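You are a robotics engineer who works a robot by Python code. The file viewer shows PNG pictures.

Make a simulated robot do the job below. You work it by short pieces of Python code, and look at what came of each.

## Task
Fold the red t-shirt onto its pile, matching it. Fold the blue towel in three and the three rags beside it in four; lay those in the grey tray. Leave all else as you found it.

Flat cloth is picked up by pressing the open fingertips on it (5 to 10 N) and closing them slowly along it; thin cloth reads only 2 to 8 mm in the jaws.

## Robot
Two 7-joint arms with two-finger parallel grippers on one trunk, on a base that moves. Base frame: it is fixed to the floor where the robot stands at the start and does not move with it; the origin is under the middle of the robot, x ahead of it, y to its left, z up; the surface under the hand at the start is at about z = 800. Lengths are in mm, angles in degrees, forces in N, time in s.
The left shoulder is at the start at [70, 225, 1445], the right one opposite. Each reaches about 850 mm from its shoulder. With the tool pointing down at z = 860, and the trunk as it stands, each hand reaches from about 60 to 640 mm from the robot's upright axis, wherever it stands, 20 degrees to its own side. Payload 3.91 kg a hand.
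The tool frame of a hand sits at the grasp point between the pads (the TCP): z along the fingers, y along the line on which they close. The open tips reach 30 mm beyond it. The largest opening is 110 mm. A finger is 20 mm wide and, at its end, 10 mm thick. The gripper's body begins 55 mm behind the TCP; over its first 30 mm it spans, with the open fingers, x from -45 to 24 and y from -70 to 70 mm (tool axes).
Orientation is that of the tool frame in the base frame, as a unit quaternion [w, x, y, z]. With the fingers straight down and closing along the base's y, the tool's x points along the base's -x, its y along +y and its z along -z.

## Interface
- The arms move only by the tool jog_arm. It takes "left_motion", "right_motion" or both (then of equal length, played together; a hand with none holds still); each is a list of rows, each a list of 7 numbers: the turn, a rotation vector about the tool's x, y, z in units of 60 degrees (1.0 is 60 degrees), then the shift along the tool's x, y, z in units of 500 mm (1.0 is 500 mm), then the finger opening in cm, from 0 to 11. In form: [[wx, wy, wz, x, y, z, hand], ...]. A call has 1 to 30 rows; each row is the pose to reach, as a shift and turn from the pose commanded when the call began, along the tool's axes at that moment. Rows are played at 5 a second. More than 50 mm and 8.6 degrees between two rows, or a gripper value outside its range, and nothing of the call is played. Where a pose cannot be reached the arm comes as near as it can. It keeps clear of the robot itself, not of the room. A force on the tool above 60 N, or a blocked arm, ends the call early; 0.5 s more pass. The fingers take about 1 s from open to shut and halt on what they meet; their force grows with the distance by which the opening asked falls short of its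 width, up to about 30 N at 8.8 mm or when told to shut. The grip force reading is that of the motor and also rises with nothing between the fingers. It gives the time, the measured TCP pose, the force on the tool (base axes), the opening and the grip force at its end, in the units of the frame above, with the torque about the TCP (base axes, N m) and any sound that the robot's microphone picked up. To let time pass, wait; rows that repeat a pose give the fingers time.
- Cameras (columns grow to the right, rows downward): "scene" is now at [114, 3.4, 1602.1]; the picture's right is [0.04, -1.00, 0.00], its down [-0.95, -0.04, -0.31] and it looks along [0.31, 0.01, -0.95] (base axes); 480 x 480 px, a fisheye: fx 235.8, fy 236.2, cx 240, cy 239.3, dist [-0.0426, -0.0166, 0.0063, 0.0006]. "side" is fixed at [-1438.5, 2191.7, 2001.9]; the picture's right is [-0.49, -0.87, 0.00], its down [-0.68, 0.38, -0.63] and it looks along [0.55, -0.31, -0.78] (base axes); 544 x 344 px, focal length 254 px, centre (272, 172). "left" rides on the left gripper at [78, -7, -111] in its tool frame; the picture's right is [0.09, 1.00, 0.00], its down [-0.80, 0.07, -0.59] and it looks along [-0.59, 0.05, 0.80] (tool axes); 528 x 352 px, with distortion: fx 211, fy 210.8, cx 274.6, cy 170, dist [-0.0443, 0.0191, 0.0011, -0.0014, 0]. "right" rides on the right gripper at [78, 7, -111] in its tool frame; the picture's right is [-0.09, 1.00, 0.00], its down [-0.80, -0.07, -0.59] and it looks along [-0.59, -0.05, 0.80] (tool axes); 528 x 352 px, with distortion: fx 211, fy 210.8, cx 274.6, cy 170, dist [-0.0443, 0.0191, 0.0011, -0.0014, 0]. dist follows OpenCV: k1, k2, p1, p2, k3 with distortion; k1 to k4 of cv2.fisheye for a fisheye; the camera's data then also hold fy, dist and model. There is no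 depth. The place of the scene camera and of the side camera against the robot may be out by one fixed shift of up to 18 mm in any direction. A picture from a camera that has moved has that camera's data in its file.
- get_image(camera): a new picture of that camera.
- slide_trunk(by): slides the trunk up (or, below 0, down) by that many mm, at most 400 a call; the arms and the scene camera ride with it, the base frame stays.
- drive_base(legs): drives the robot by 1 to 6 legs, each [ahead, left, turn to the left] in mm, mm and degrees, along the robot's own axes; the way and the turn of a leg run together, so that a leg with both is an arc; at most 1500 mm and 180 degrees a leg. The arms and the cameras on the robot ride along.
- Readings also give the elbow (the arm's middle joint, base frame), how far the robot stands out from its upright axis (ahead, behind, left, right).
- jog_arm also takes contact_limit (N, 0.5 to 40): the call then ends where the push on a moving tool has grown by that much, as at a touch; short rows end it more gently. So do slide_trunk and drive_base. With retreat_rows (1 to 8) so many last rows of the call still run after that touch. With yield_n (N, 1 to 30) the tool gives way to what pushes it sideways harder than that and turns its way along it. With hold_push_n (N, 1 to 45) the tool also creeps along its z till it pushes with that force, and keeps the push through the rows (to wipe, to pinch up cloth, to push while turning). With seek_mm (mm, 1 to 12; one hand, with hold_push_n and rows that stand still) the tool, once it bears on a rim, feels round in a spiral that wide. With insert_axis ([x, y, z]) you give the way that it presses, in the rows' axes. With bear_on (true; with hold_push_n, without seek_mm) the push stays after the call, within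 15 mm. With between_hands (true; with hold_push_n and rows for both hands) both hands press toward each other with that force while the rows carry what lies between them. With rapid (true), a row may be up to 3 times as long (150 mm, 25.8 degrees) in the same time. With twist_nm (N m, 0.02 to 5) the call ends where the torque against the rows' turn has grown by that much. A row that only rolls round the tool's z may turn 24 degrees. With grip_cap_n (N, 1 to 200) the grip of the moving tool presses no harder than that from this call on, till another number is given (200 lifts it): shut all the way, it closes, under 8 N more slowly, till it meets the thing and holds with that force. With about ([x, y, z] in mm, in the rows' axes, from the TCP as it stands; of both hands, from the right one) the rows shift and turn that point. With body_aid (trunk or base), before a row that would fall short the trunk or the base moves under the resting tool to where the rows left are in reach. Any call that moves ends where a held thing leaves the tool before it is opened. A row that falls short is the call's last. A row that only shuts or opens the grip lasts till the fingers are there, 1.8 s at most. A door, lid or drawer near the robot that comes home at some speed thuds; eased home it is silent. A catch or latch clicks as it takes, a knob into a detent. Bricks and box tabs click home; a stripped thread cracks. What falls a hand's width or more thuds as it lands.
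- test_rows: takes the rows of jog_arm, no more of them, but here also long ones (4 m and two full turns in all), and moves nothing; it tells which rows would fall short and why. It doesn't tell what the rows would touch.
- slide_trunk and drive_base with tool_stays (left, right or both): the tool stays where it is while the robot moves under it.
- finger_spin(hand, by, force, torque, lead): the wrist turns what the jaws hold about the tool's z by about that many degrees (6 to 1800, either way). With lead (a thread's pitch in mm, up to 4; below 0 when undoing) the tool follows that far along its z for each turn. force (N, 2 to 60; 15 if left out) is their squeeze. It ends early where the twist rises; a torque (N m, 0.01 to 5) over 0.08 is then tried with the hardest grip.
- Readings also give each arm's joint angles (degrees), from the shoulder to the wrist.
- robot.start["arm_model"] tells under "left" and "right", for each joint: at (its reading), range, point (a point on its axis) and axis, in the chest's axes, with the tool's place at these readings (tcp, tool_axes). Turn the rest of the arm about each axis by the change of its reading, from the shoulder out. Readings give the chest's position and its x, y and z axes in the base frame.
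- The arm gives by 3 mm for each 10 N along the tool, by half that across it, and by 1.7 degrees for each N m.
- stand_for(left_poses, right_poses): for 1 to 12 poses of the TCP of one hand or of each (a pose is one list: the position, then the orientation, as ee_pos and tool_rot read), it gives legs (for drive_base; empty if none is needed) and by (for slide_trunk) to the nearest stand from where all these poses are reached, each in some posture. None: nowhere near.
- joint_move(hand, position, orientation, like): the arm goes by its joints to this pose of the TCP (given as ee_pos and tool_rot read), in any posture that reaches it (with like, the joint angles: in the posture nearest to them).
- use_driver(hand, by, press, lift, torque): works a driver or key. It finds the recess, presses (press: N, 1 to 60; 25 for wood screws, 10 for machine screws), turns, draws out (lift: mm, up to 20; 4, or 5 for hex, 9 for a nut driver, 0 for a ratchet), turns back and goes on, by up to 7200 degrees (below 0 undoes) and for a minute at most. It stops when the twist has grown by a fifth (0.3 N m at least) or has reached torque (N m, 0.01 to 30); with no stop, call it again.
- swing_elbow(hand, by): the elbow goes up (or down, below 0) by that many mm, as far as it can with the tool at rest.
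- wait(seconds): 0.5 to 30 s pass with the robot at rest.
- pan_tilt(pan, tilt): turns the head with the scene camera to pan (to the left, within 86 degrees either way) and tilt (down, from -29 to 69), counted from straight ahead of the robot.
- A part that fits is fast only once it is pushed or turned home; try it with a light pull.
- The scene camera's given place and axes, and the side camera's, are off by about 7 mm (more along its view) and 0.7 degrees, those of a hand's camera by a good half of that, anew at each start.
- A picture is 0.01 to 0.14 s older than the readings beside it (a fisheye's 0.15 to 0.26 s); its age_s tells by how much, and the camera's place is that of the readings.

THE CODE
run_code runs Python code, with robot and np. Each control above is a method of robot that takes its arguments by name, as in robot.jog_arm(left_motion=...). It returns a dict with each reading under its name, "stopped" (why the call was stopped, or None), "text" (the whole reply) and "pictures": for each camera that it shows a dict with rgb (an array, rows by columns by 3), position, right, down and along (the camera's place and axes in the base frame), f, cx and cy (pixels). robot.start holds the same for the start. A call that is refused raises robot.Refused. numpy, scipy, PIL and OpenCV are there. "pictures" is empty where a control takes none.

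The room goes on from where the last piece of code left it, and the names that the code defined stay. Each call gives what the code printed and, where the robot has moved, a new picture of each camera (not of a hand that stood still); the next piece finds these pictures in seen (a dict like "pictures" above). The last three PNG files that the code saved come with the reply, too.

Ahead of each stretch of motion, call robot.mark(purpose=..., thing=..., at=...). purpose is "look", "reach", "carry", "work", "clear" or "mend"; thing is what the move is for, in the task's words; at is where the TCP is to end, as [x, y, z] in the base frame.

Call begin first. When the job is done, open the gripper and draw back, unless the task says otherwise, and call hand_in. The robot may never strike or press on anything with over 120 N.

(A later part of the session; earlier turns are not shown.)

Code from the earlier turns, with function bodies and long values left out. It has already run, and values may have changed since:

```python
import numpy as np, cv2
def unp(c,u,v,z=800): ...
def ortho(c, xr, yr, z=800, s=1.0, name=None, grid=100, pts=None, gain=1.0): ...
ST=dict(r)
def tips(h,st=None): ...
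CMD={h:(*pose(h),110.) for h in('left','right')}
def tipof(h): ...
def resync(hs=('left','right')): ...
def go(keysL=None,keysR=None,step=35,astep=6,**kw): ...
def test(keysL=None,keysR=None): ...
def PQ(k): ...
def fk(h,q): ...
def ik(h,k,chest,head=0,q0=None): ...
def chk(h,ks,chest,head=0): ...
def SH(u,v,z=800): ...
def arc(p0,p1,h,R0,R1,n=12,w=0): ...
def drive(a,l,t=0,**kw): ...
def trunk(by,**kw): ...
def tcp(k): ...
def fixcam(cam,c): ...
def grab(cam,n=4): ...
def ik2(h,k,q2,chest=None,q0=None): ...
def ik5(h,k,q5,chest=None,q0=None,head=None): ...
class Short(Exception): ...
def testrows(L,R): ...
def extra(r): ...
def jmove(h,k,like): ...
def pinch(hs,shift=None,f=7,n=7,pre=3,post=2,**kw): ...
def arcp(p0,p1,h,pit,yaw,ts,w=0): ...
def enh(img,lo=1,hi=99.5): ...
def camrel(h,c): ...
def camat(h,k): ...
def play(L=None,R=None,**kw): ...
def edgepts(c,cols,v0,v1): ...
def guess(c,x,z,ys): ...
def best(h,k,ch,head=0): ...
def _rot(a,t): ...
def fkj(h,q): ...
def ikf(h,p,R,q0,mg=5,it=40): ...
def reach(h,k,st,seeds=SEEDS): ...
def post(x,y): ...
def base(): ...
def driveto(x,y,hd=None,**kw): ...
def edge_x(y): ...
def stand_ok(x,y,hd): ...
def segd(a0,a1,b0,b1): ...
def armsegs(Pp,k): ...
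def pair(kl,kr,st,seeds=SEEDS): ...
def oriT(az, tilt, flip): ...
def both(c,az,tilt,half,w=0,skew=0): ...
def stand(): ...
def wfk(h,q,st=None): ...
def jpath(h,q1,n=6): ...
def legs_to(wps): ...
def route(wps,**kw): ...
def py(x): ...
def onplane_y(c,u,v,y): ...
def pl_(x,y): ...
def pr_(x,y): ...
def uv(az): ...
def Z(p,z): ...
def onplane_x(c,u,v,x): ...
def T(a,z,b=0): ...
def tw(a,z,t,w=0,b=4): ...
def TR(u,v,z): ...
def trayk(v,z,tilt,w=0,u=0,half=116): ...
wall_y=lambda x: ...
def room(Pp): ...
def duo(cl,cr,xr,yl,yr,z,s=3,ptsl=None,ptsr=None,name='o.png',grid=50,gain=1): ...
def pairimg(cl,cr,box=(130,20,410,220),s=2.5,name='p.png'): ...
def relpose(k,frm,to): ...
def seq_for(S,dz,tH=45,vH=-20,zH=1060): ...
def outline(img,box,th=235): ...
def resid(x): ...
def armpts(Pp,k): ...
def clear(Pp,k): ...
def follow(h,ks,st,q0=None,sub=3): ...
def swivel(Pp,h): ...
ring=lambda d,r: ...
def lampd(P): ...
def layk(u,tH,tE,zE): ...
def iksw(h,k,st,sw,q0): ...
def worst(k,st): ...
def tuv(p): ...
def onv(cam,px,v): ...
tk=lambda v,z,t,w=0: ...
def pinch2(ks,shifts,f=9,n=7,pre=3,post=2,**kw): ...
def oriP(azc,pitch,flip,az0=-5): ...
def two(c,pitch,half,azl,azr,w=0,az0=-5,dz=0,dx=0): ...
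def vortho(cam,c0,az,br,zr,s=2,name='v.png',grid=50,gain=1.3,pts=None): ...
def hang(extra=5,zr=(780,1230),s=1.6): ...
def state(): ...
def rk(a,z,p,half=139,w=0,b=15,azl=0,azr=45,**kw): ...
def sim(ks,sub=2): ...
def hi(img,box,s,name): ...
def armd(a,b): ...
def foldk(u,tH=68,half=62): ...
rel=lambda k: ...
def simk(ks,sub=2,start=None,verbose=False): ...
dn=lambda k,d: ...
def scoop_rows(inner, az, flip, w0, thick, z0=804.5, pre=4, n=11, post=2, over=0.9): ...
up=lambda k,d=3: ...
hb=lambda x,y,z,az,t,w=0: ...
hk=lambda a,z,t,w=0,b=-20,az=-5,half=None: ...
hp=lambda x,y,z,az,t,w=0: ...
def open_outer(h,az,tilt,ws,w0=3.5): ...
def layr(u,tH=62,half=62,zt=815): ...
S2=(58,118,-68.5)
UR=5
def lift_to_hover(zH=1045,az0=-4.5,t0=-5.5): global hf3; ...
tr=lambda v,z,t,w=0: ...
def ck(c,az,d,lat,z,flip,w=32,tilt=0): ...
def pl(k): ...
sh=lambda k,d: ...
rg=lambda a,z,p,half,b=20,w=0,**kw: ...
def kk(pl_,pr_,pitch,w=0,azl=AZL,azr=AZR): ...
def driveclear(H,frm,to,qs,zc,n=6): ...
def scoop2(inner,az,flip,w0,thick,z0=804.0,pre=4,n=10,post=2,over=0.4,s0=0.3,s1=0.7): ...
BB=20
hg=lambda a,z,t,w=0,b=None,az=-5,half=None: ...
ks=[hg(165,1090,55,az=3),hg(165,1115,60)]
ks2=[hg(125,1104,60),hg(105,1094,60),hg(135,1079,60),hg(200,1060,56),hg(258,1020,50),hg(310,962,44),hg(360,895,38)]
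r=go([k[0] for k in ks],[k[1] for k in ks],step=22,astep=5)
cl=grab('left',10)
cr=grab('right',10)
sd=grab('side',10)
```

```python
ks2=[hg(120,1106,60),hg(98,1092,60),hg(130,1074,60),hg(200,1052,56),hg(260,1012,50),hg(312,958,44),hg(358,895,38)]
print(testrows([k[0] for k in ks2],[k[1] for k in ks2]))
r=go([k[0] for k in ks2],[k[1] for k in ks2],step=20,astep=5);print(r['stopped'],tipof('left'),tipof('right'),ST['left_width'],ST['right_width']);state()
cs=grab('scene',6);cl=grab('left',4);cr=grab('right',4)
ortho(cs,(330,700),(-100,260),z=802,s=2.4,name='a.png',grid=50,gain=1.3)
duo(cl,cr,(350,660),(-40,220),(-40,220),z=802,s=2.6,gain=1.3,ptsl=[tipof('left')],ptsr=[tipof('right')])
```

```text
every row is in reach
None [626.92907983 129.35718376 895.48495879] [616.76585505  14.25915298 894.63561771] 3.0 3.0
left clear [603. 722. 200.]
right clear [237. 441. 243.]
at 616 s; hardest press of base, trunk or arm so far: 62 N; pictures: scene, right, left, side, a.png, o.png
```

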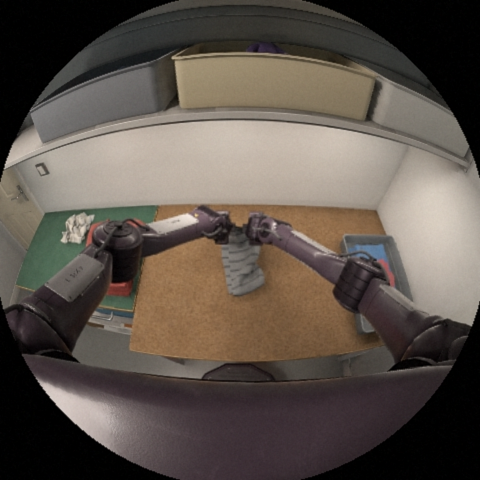

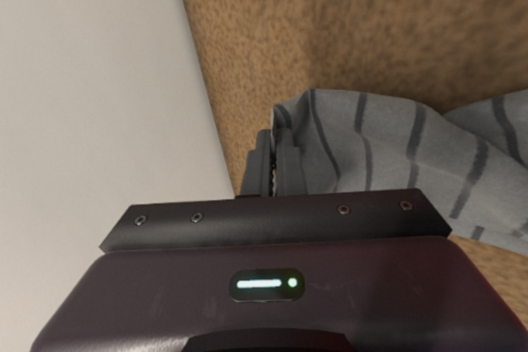

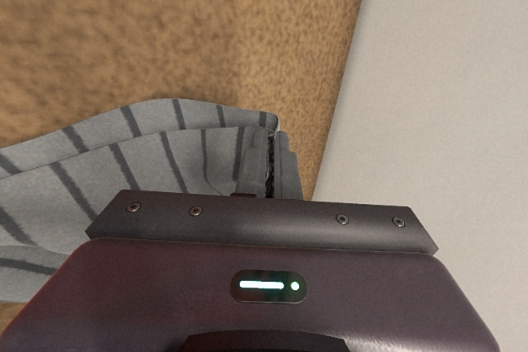

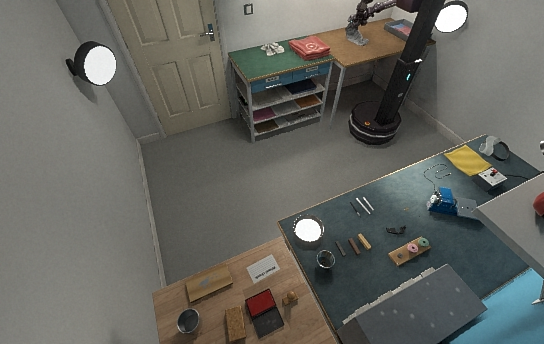

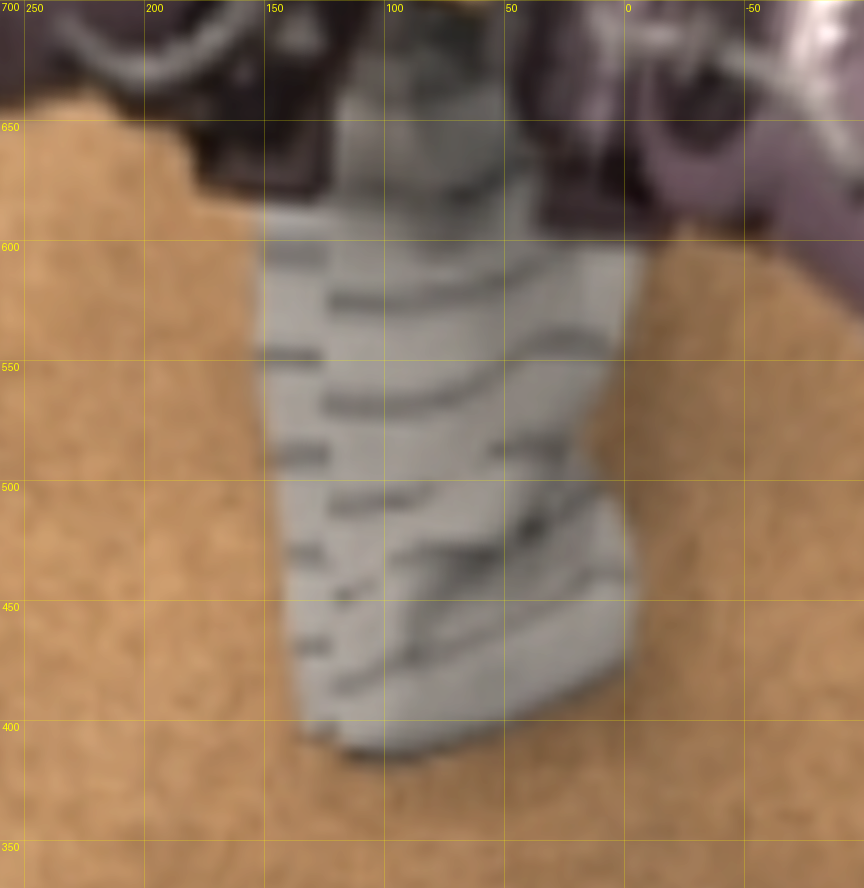

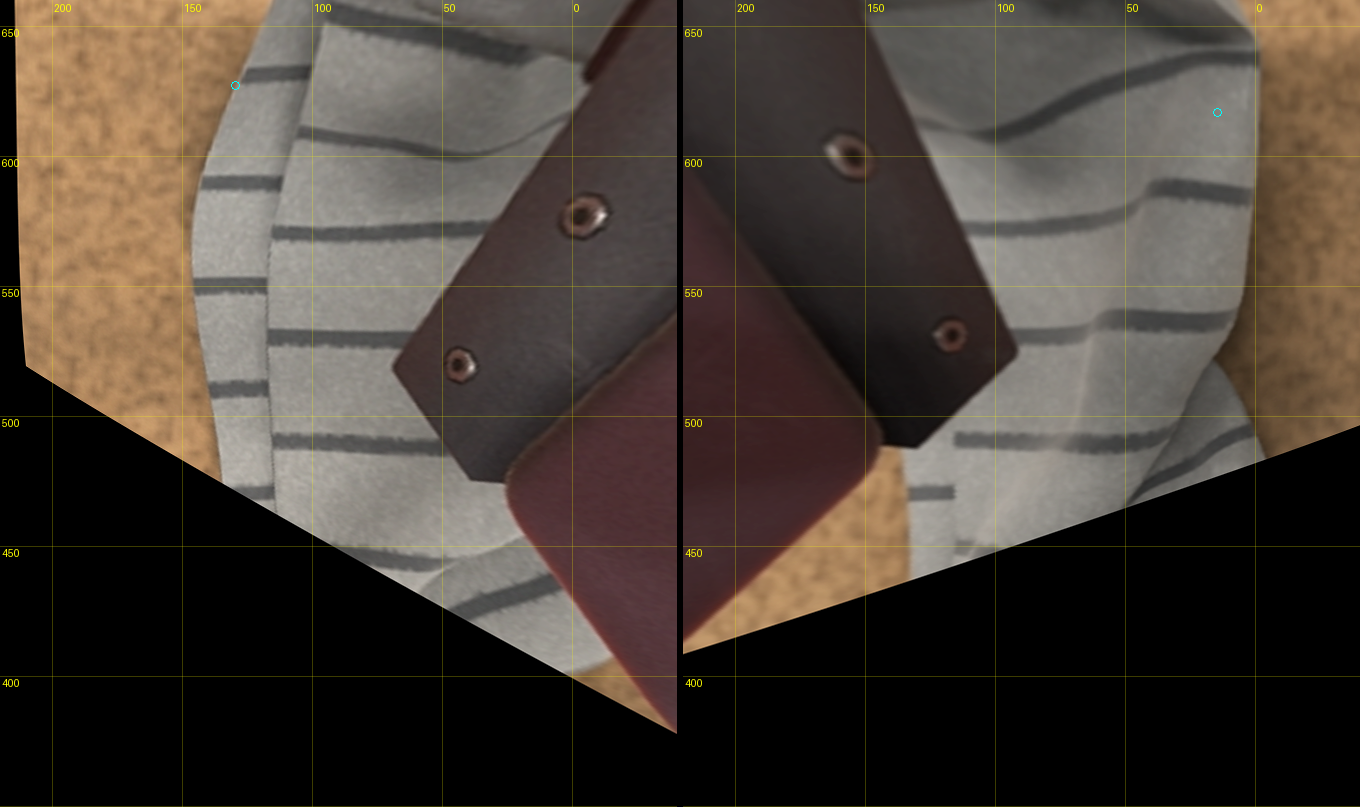

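```python
b0=tuple(base());driveclear([CMD['left'],CMD['right']],b0,(b0[0]+115,b0[1]-10,-5),[ST['left_joint angles'],ST['right_joint angles']],ST['chest position'][2],n=2)
r=drive(115,0,0);print(base(),tipof('left'),tipof('right'),ST['left_width'],ST['right_width']);state()
cs=grab('scene',6);cl=grab('left',4);cr=grab('right',4)
ortho(cs,(400,780),(-100,260),z=802,s=2.4,name='a.png',grid=50,gain=1.3)
duo(cl,cr,(460,770),(-50,210),(-50,210),z=802,s=2.6,gain=1.3,ptsl=[tipof('left')],ptsr=[tipof('right')])
```

```text
[-67. 130.  -5.] [array([604., 722., 204.]), array([243., 446., 244.])]
[ 48. 120.  -5.] [array([674., 719., 115.]), array([298., 445., 173.])]
(48.3, 120.1, np.float64(-4.715107731946254)) [742.09960805 119.59820823 894.95917331] [732.56585505   5.25915298 894.83561771] 3.0 3.0
left clear [676. 723. 111.]
right clear [298. 442. 172.]
at 619 s; hardest press of base, trunk or arm so far: 62 N; pictures: scene, right, left, side, a.png, o.png
```

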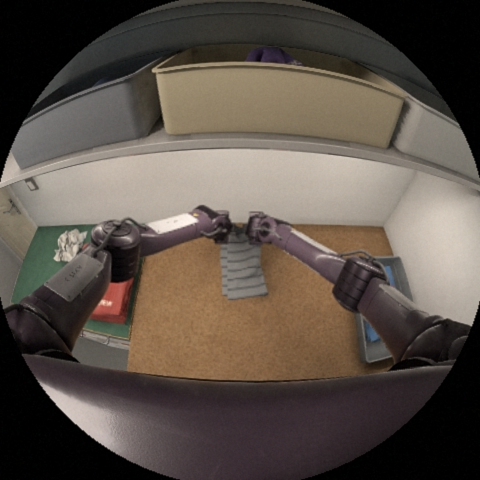

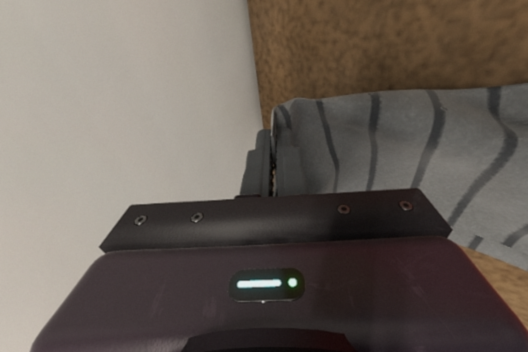

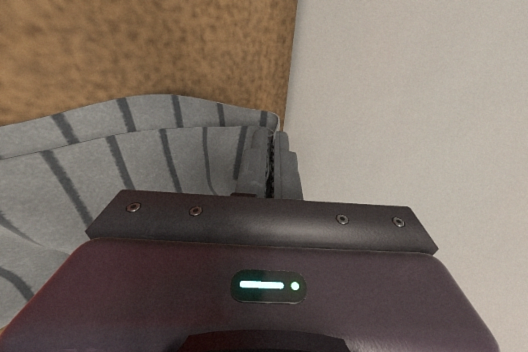

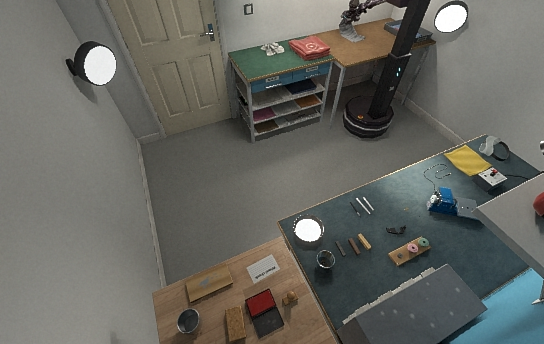

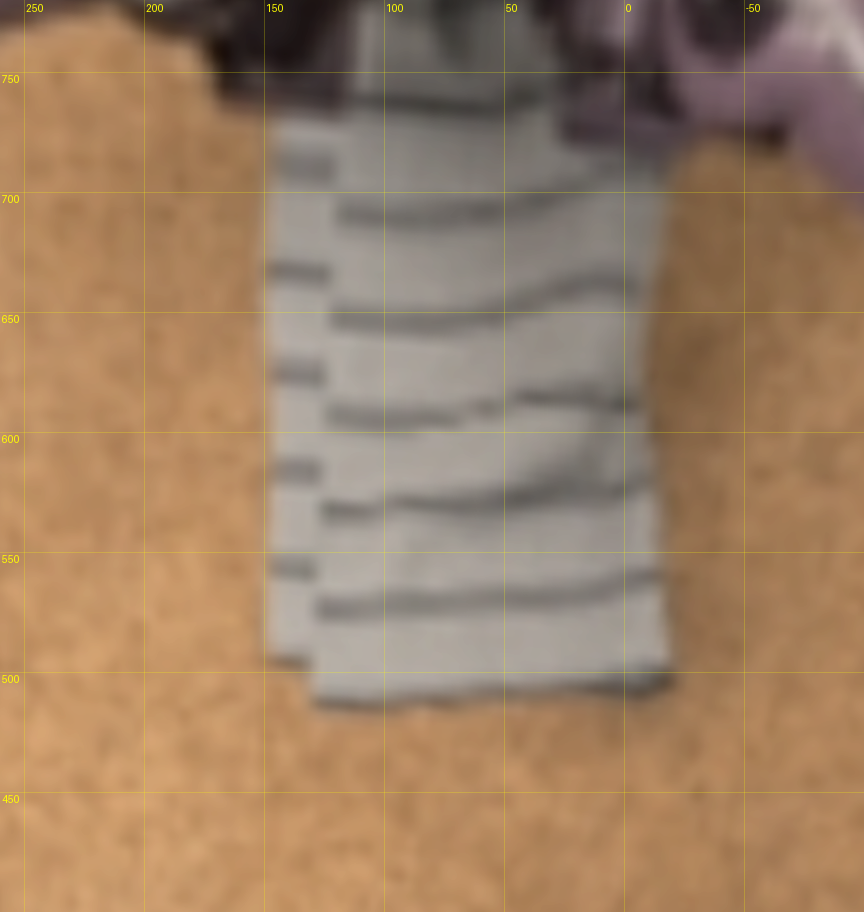

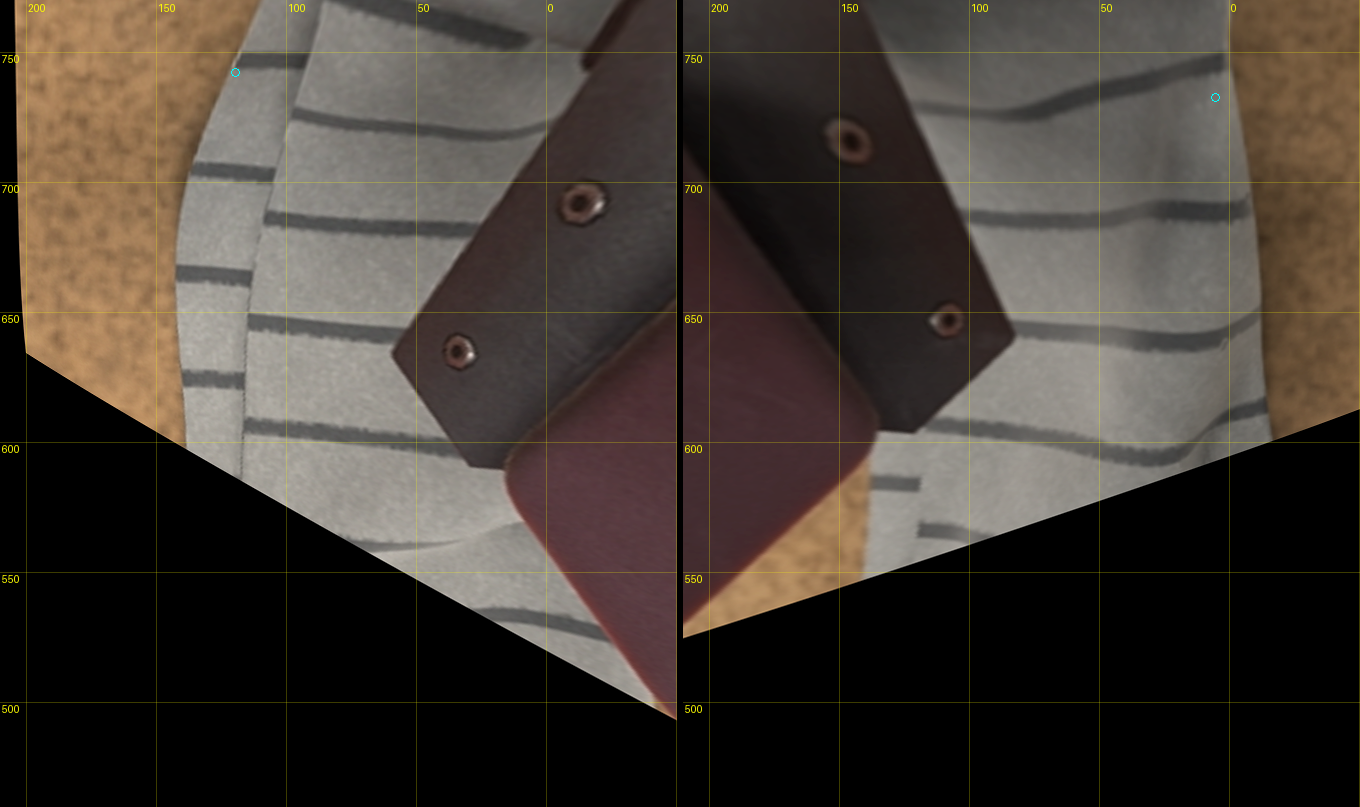

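```python
ks=[hp(690,60,890,-4,30),hp(630,59,874,-2,17),hp(562,57,852,0,2)]
simk(ks)
r=go([k[0] for k in ks],[k[1] for k in ks],step=20,astep=5);print(r['stopped'],tipof('left'),tipof('right'),ST['left_width'],ST['right_width']);state()
cs=grab('scene',6);cl=grab('left',4);cr=grab('right',4)
ortho(cs,(400,780),(-100,260),z=802,s=2.4,name='a.png',grid=50,gain=1.3)
duo(cl,cr,(450,720),(20,200),(-80,100),z=802,s=3,gain=1.3,ptsl=[tipof('left')],ptsr=[tipof('right')])
```

```text
every row is in reach
left err 0.2 clear [619. 702. 108.] q4 33 end [ 58.   1. -96.  39. -59. -16.  40.] [ 386.  304. 1283.]
right err 0.2 clear [260. 409. 172.] q4 36 end [ 40.   7. -49.  43. -58. -51.  -4.] [ 298. -148. 1223.]
arms 114
None [560.71832407 114.66824067 852.41776007] [ 5.60975510e+02 -5.28643988e-01  8.52916141e+02] 3.0 3.0
left clear [617. 701. 124.]
right clear [268. 425. 201.]
at 621 s; hardest press of base, trunk or arm so far: 62 N; pictures: scene, right, left, side, a.png, o.png
```

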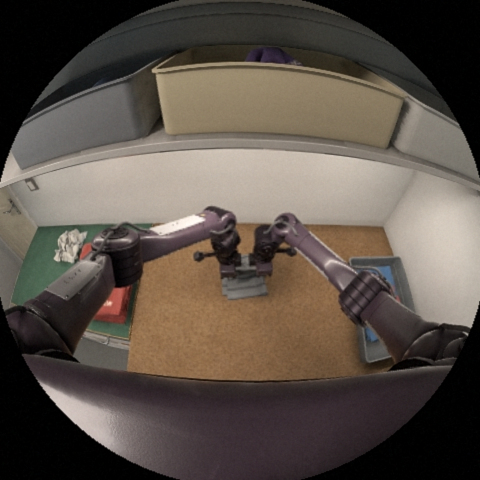

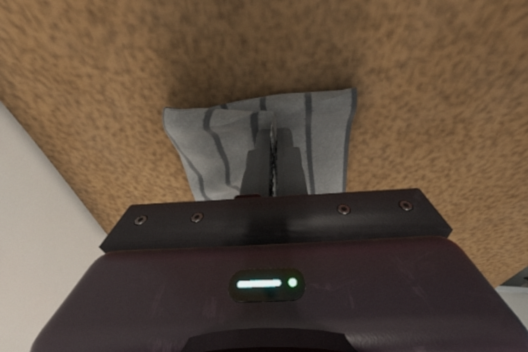

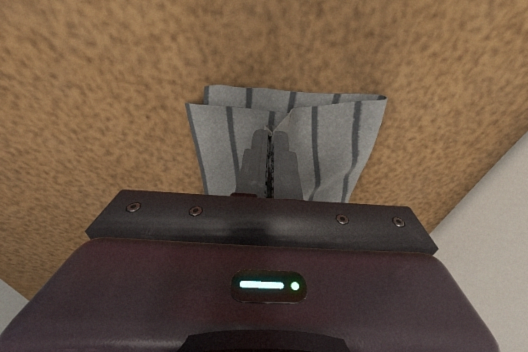

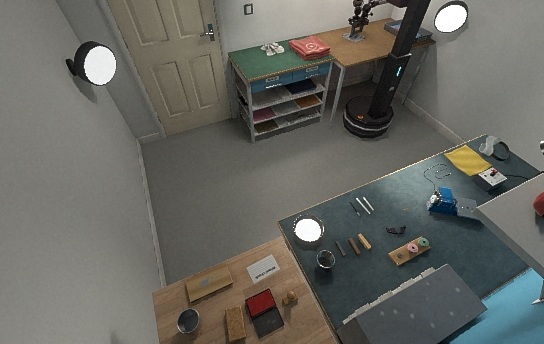

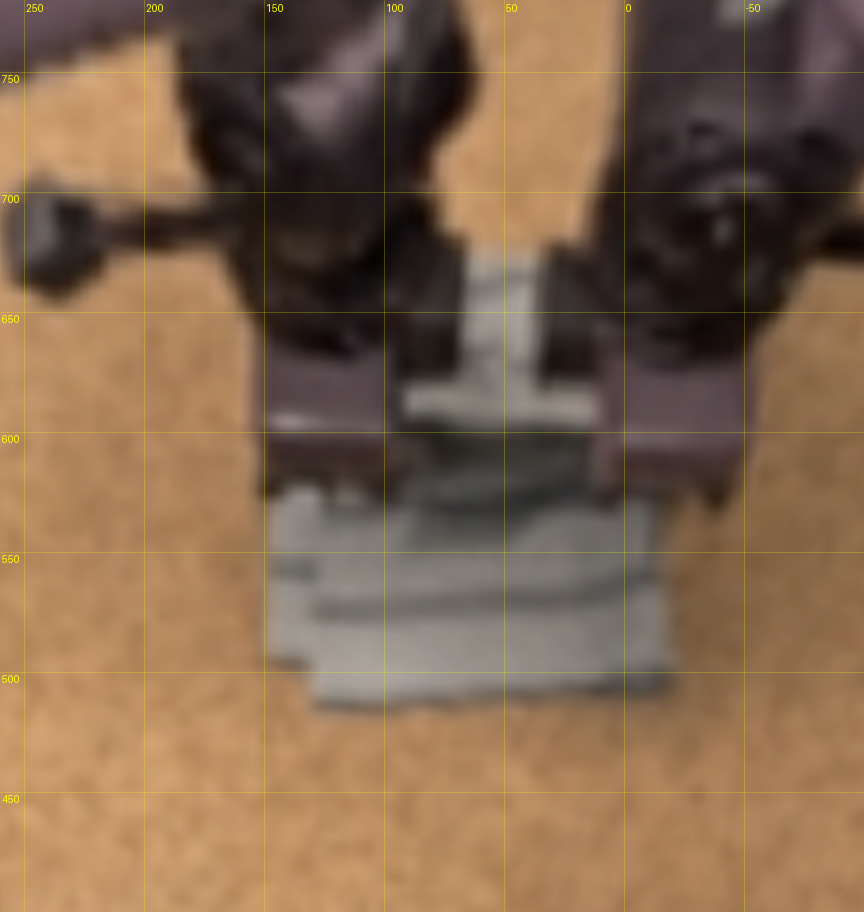

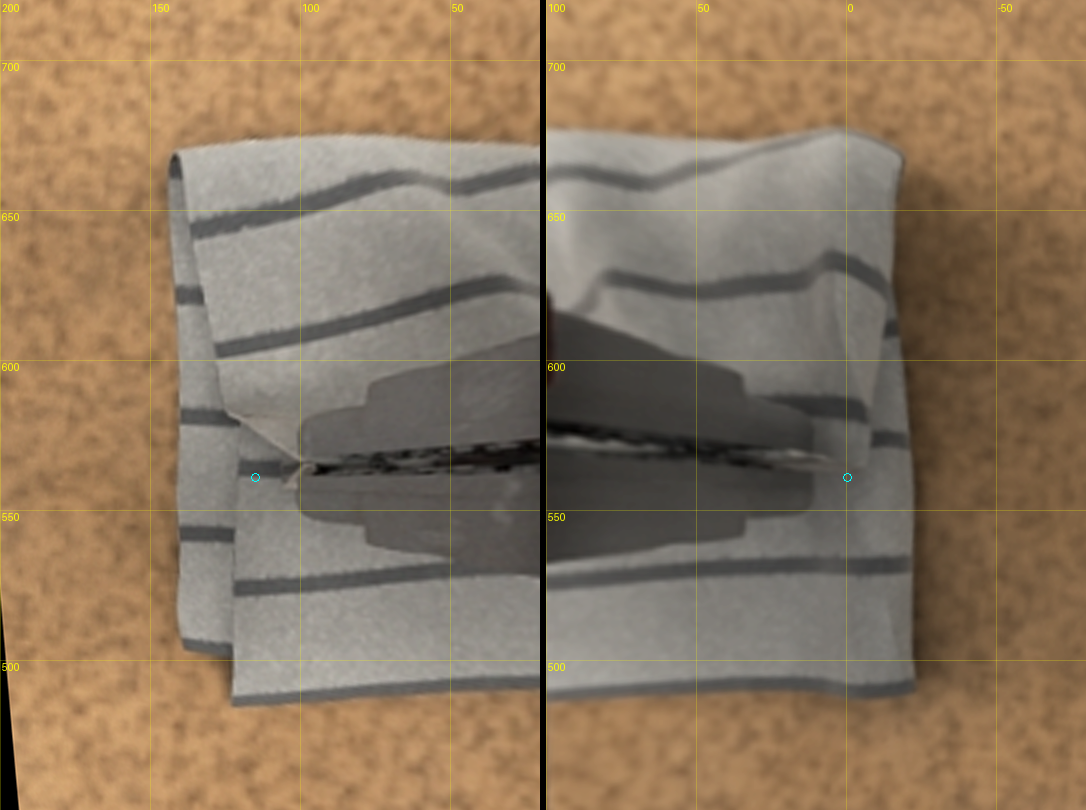

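```python
ks=[hp(540,58,836,1,-8),hp(532,58,814,1,-14)]
simk(ks)
r=go([k[0] for k in ks],[k[1] for k in ks],step=14,astep=4);print(r['stopped'],tipof('left'),tipof('right'),ST['left_ft_force'],ST['right_ft_force'])
robot.mark(purpose='clear',thing='grey rag',at=[520,115,880])
ws=[8,15,23,32,41,50,54]
L=open_outer('left',1,-14,ws,3);R=open_outer('right',1,-14,ws,3)
for d in [(-2,0,5),(-2,0,14),(2,0,28),(8,0,42)]:
    L.append(sh(L[6],d));R.append(sh(R[6],d))
r=play(L,R);print(r['stopped'],tipof('left'),tipof('right'))
cs=grab('scene',6);cl=grab('left',4);cr=grab('right',4)
ortho(cs,(400,780),(-100,260),z=802,s=2.4,name='a.png',grid=50,gain=1.3)
duo(cl,cr,(450,720),(0,180),(-70,110),z=805,s=3,gain=1.3,ptsl=[tipof('left')],ptsr=[tipof('right')])
```

```text
every row is in reach
left err 15.5 clear [617. 702. 123.] q4 22 end [  61.  -13. -142.   22.  -47.   35.   63.] [ 369.  237. 1288.]
right err 0.4 clear [270. 427. 176.] q4 22 end [ 38.  -9. -15.  22. -18. -74. -63.] [ 295.  -77. 1221.]
arms 112
None [532.02236785 114.83950742 812.84689615] [5.34690508e+02 6.31344690e-01 8.11729487e+02] [0.9, 2.2, 0.6] [0.4, 0.6, 0.9]
None [515.19928741 113.98056585 861.27699602] [516.68291595  -0.99734178 861.75710771]
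at 629 s; hardest press of base, trunk or arm so far: 62 N; pictures: scene, right, left, side, a.png, o.png
```

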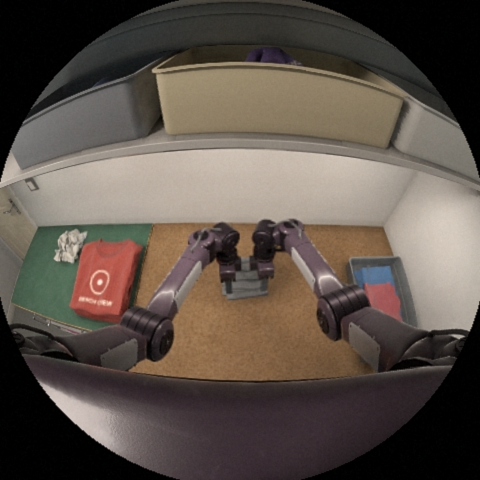

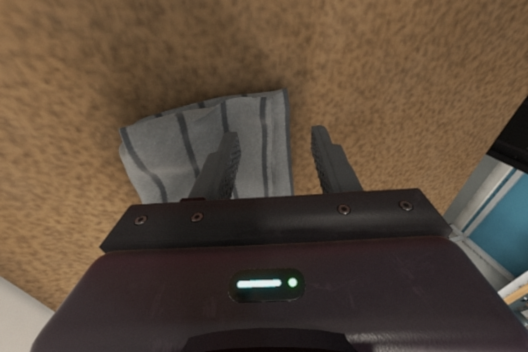

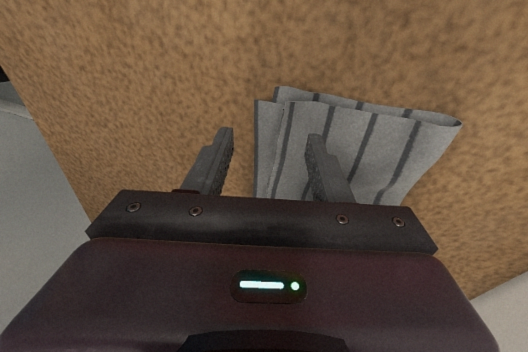

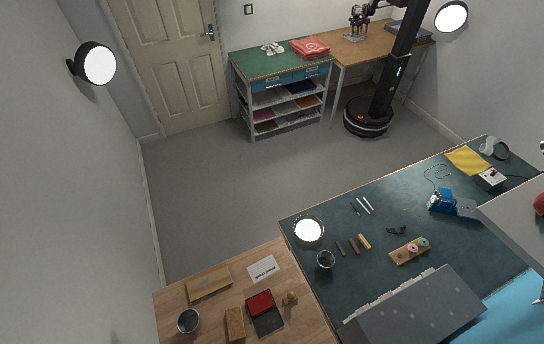

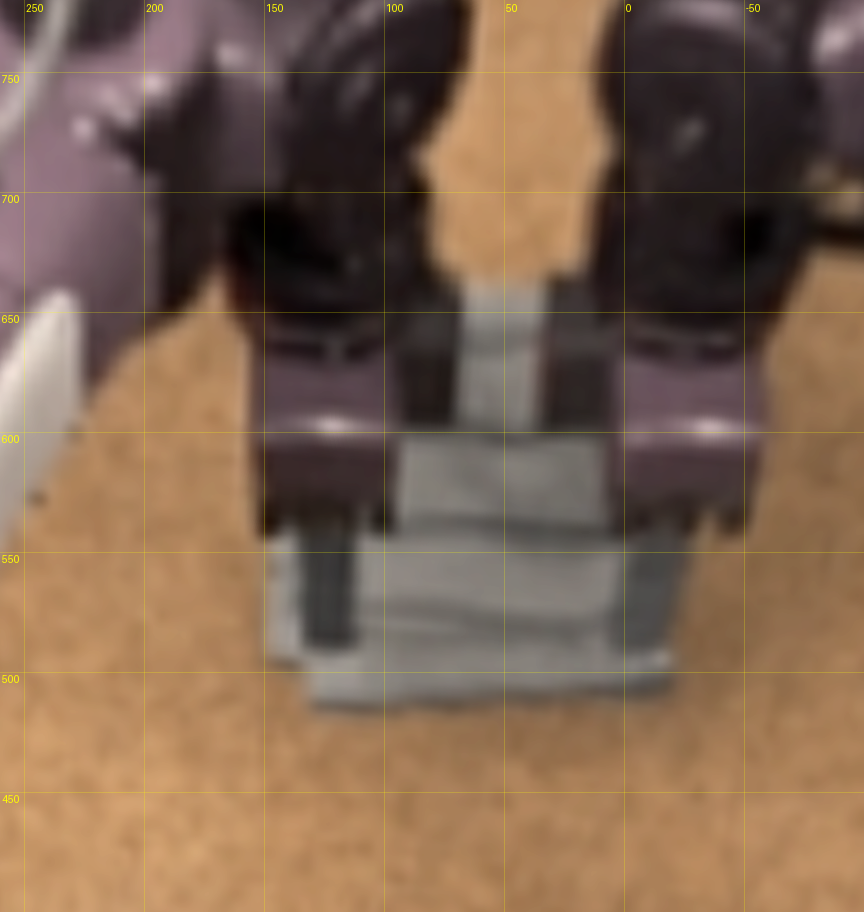

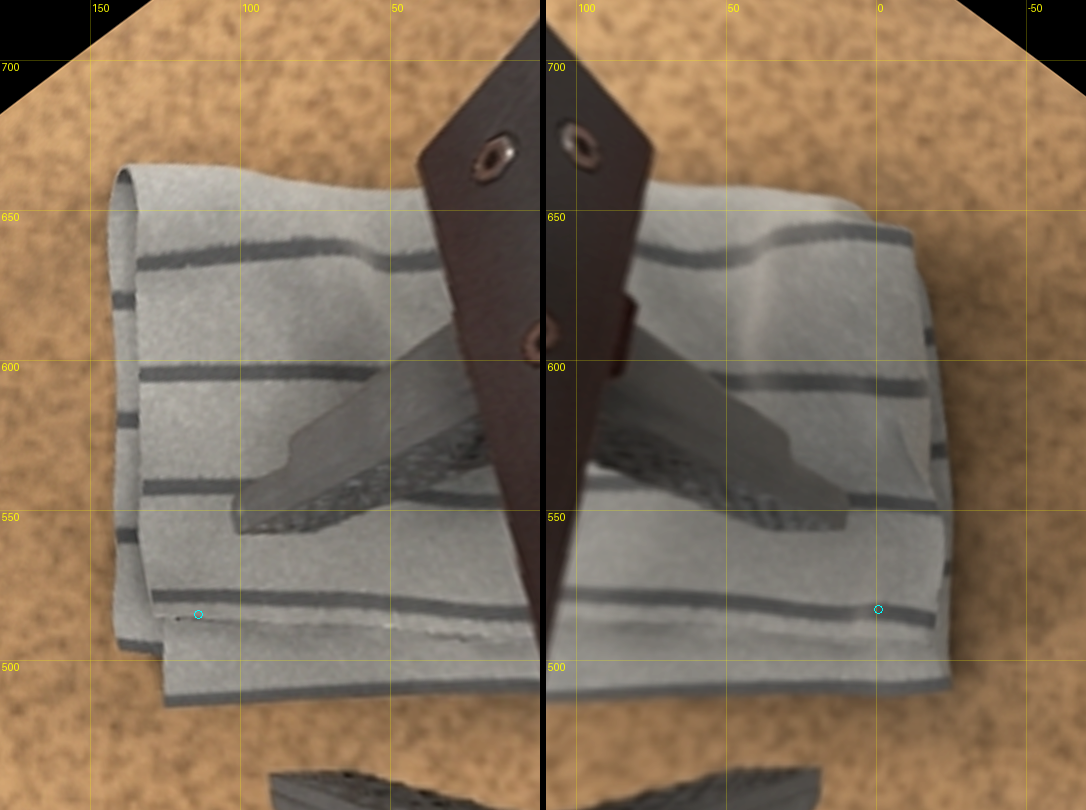

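```python
print(ST['left_elbow'],ST['right_elbow'],ST['left_joint angles'],ST['right_joint angles'],base(),ST['chest position'])
L=scoop2((634,118),174,1,44,2.6,z0=808,n=9,over=0.3);R=scoop2((621,2),174,-1,44,2.6,z0=808,n=9,over=0.3)
for zc in (1400,1364,1330,1300):
    st=(base()[0],base()[1],zc,base()[2]);F=[]
    for h,X in(('left',L),('right',R)):
        f=follow(h,[CMD[h],up(X[0],55),X[0],X[-1]],st,q0=ST[h+'_joint angles'],sub=4);F.append(f)
        print(zc,h,[round(x[1]) for x in f[::2]],np.min([clear(x[2],x[3]) for x in f],0).round(),f[-1][0].round(),f[-1][2][3].round())
    print(int(min(armd(a,b) for a,b in zip(*F))))
```

```text
[270.0, 273.0, 1186.0] [277.0, -102.0, 1206.0] [26.0, -9.7, -12.4, 47.2, -33.8, -86.9, -34.9] [34.4, -3.3, -15.8, 37.4, -58.4, -80.5, -24.5] (46.2, 120.0, np.float64(-4.715107731946254)) [46.2, 120.0, 1442.4]
1400 left [0, 0, 5, 26, 68, 54, 39] [593. 701. 191.] [ 43. -10. -16.  22. -18. -72. -56.] [ 329.  238. 1198.]
1400 right [0, 0, 0, 9, 45, 29, 14] [277. 459. 187.] [ 43. -10. -12.  22.  -6. -69. -67.] [ 310.  -60. 1197.]
114
1364 left [0, 0, 0, 2, 13, 9, 4] [577. 701. 205.] [ 45. -14. -11.  22.  -0. -73. -74.] [ 345.  246. 1175.]
1364 right [0, 0, 0, 0, 6, 1, 0] [270. 459. 194.] [ 43. -12. -10.  26.   0. -75. -73.] [ 314.  -64. 1165.]
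115
1330 left [0, 0, 0, 0, 0, 0, 0] [563. 701. 232.] [ 43. -11. -13.  32. -13. -81. -61.] [ 340.  258. 1130.]
1330 right [0, 0, 0, 0, 0, 0, 0] [251. 459. 264.] [ 39.  -9. -11.  38. -13. -83. -61.] [ 301.  -76. 1115.]
115
1300 left [11, 0, 0, 0, 0, 0, 0] [585. 701. 276.] [ 39. -12. -12.  42.  -3. -88. -71.] [ 326.  254. 1088.]
1300 right [21, 0, 0, 0, 0, 0, 0] [240. 459. 276.] [ 37. -11. -12.  47.   2. -90. -75.] [ 289.  -66. 1076.]
115
at 629 s; hardest press of base, trunk or arm so far: 62 N; pictures: none, as the robot has not moved
```

```python
robot.mark(purpose='reach',thing='grey rag',at=[655,116,838])
trunk(-107,tool_stays='both');print(ST['chest position'],tipof('left'),tipof('right'),ST['left_elbow'],ST['right_elbow'])
ks=[(up(L[0],45),up(R[0],45))];simk(ks,sub=4)
r=go([k[0] for k in ks],[k[1] for k in ks]);print(r['stopped'],tipof('left'),tipof('right'));state()
cl=grab('left',4);cr=grab('right',4)
duo(cl,cr,(560,720),(30,170),(-60,80),z=806,s=4.5,gain=1.3,grid=20,ptsl=tips('left'),ptsr=tips('right'))
```

```text
>> left hand out of reach, approached as far as the arm can: row 1
[46.1, 120.0, 1438.5] [515.38108236 113.78127927 861.65689342] [516.58291595  -0.99734178 861.95710771] [269.0, 272.0, 1181.0] [278.0, -102.0, 1203.0]
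left hand would fall short: row 1 (row 1: the arm is stretched; short by 45.0 mm and 4.0 degrees; the last pose is in reach with the trunk moved by -50.0 mm; with body_aid the robot looks for a place from which the rows are in reach)
right hand would fall short: row 1 (row 1: the arm is stretched; short by 28.0 mm and 3.0 degrees; the last pose is in reach with the trunk moved by -150.0 mm; with b
left err 58.6 clear [606. 700. 184.] q4 22 end [ 42. -16.  -7.  22.  23. -72. -96.] [ 343.  266. 1239.]
right err 33.9 clear [287. 459. 180.] q4 22 end [ 44.  -8. -15.  22. -16. -70. -58.] [ 311.  -55. 1239.]
arms 113
left hand would fall short: row 4, 5, 6 (row 4: the arm is stretched; short by 12.0 mm and 1.0 degrees; the last pose is in reach with the trunk moved by -50.0 mm; with body_aid the robot looks for a place from which the rows are in reach)
right hand would fall short: row 5, 6 (row 5: the arm is stretched; short by 20.0 mm and 2.0 degrees; the last pose is in reach with the trunk moved by -150.0 mm; with body_aid the robot looks for a place from which the rows are in reach)
Traceback (most recent call last):
  File "code222", line 4, in <module>
    r=go([k[0] for k in ks],[k[1] for k in ks]);print(r['stopped'],tipof('left'),tipof('right'));state()
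  File "code7", line 68, in go
    L,R=path(keysL,keysR,step,astep);return play(L,R,**kw)
                                            ~~~~^^^^^^^^^^
  File "code32", line 5, in play
    r=_play(L,R,**kw)
  File "code15", line 15, in play
    if 'every row is in reach' not in t: print(t);raise Short('not played')
                                                  ^^^^^^^^^^^^^^^^^^^^^^^^^
Short: not played
at 630 s; hardest press of base, trunk or arm so far: 62 N; pictures: scene, side
```

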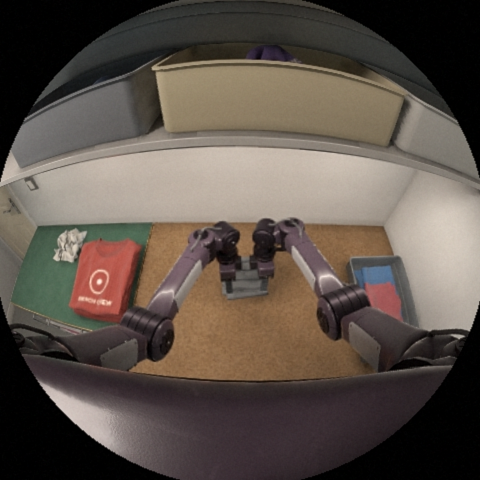

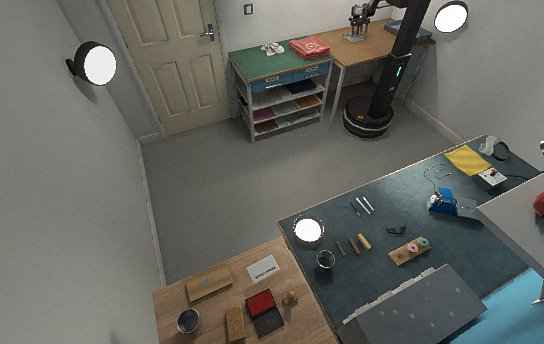

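```python
ks=[(sh(L[0],(-50,0,148)),sh(R[0],(-45,0,148)))];simk(ks,sub=4,verbose=True)
```

```text
every row is in reach
left err 0.1 clear [606. 700. 182.] q4 47 end [ 34.  -9. -11.  53. -39. -91. -38.] [ 308.  271. 1205.]
     [ 26. -10. -12.  47. -34. -87. -35.] [ 274.  271. 1183.] [606. 700. 253.]
     [ 34.  -9. -11.  53. -39. -91. -38.] [ 308.  271. 1205.] [623. 707. 182.]
right err 0.2 clear [287. 459. 171.] q4 36 end [ 39.  -5.  -9.  46. -63. -87. -15.] [ 300.  -98. 1220.]
     [ 35.  -3. -16.  37. -59. -80. -24.] [ 283. -103. 1205.] [287. 459. 225.]
     [ 39.  -5.  -9.  46. -63. -87. -15.] [ 300.  -98. 1220.] [300. 459. 171.]
arms 113
at 630 s; hardest press of base, trunk or arm so far: 62 N; pictures: scene, side
```

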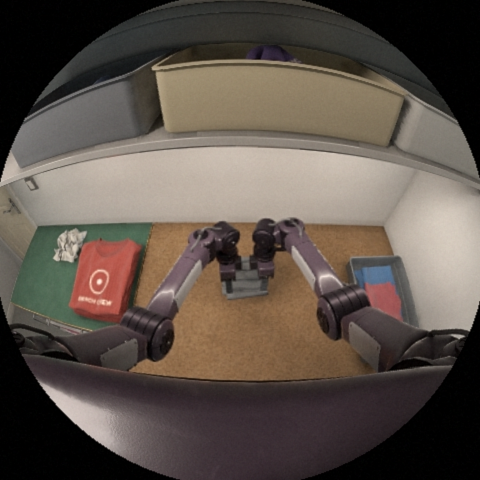

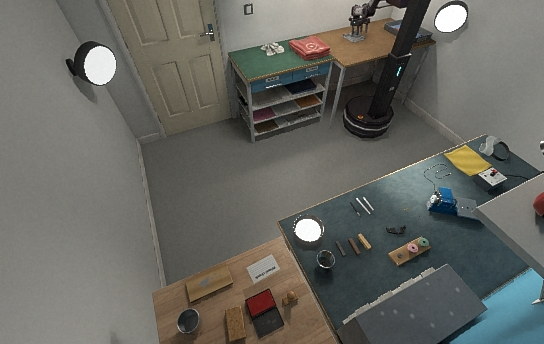

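```python
r=go([k[0] for k in ks],[k[1] for k in ks]);print(r['stopped'])
trunk(-103);print(ST['chest position'],tipof('left'),tipof('right'))
r=go([up(L[0],36)],[up(R[0],36)]);print(r['stopped'],tipof('left'),tipof('right'));state()
cl=grab('left',4);cr=grab('right',4)
duo(cl,cr,(560,720),(30,170),(-60,80),z=806,s=4.5,gain=1.3,grid=20,ptsl=tips('left'),ptsr=tips('right'))
```

```text
None
[45.9, 120.1, 1335.4] [604.88619424 116.39508023 851.943438  ] [ 5.97675211e+02 -1.22248708e-01  8.52238876e+02]
None [657.37394767 115.43156196 841.93574727] [ 6.42569835e+02 -1.51124438e-01  8.41835142e+02]
left clear [631. 710. 239.]
right clear [265. 459. 228.]
at 636 s; hardest press of base, trunk or arm so far: 62 N; pictures: scene, right, left, side, o.png
```

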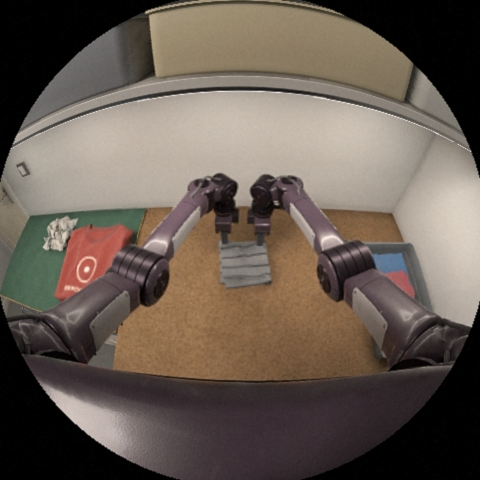

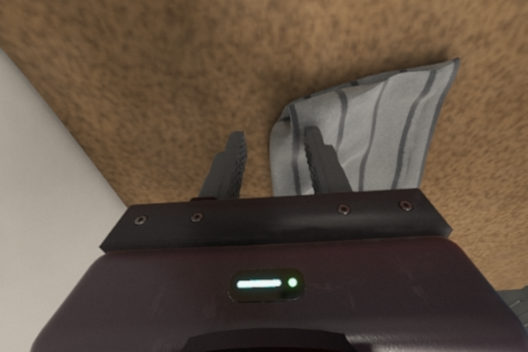

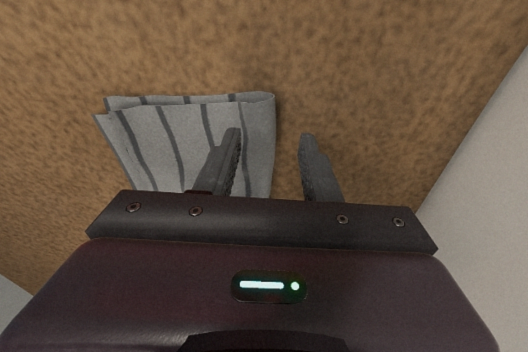

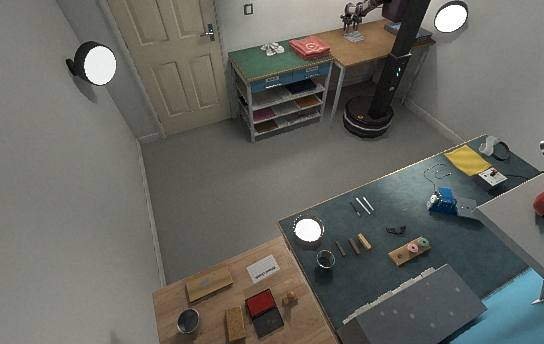

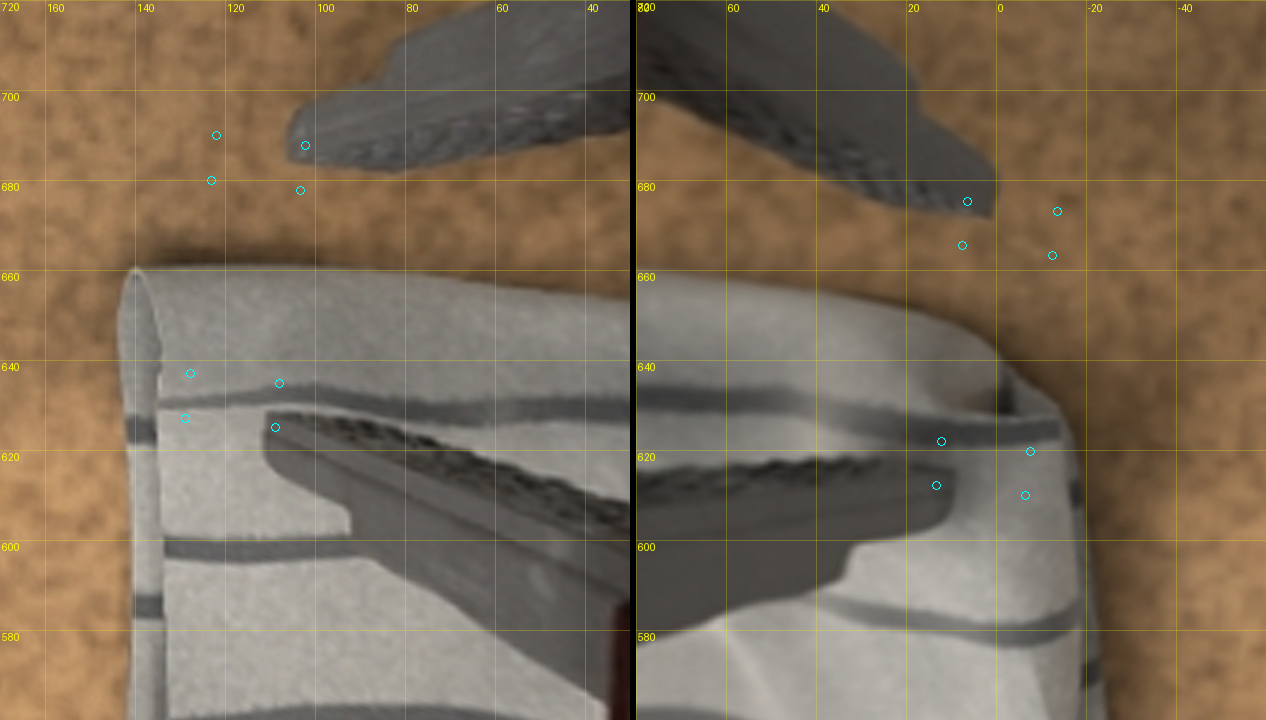

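```python
L=scoop2((630,117),174,1,42,2.6,z0=807,n=9,over=0.3);R=scoop2((616,2),174,-1,44,2.6,z0=807,n=9,over=0.3)
r=go([up(L[0],3)],[up(R[0],3)],step=15);print(r['stopped'],ST['left_ft_force'],ST['right_ft_force'])
robot.mark(purpose='carry',thing='grey rag',at=[400,-480,870])
r=play(L,R,hold_push_n=10,grip_cap_n=25);print(r['stopped'],tipof('left'),tipof('right'),ST['left_width'],ST['right_width'],ST['left_ft_force'],ST['right_ft_force'])
cl=grab('left',6);cr=grab('right',6);pairimg(cl,cr,box=(60,40,480,200),s=1.8)
for n in ('lift_to_hover',):pass
print(UR,S2)
```

```text
None [0.6, 0.4, -0.3] [-0.6, 1.5, 0.9]
None [632.01056969 114.03512242 805.28750637] [619.3348352    3.5370845  804.71306495] 3.0 7.8 [3.8, -3.6, 9.6] [3.7, 4.1, 11.6]
5 (58, 118, -68.5)
at 642 s; hardest press of base, trunk or arm so far: 62 N; pictures: scene, right, left, side, p.png
```

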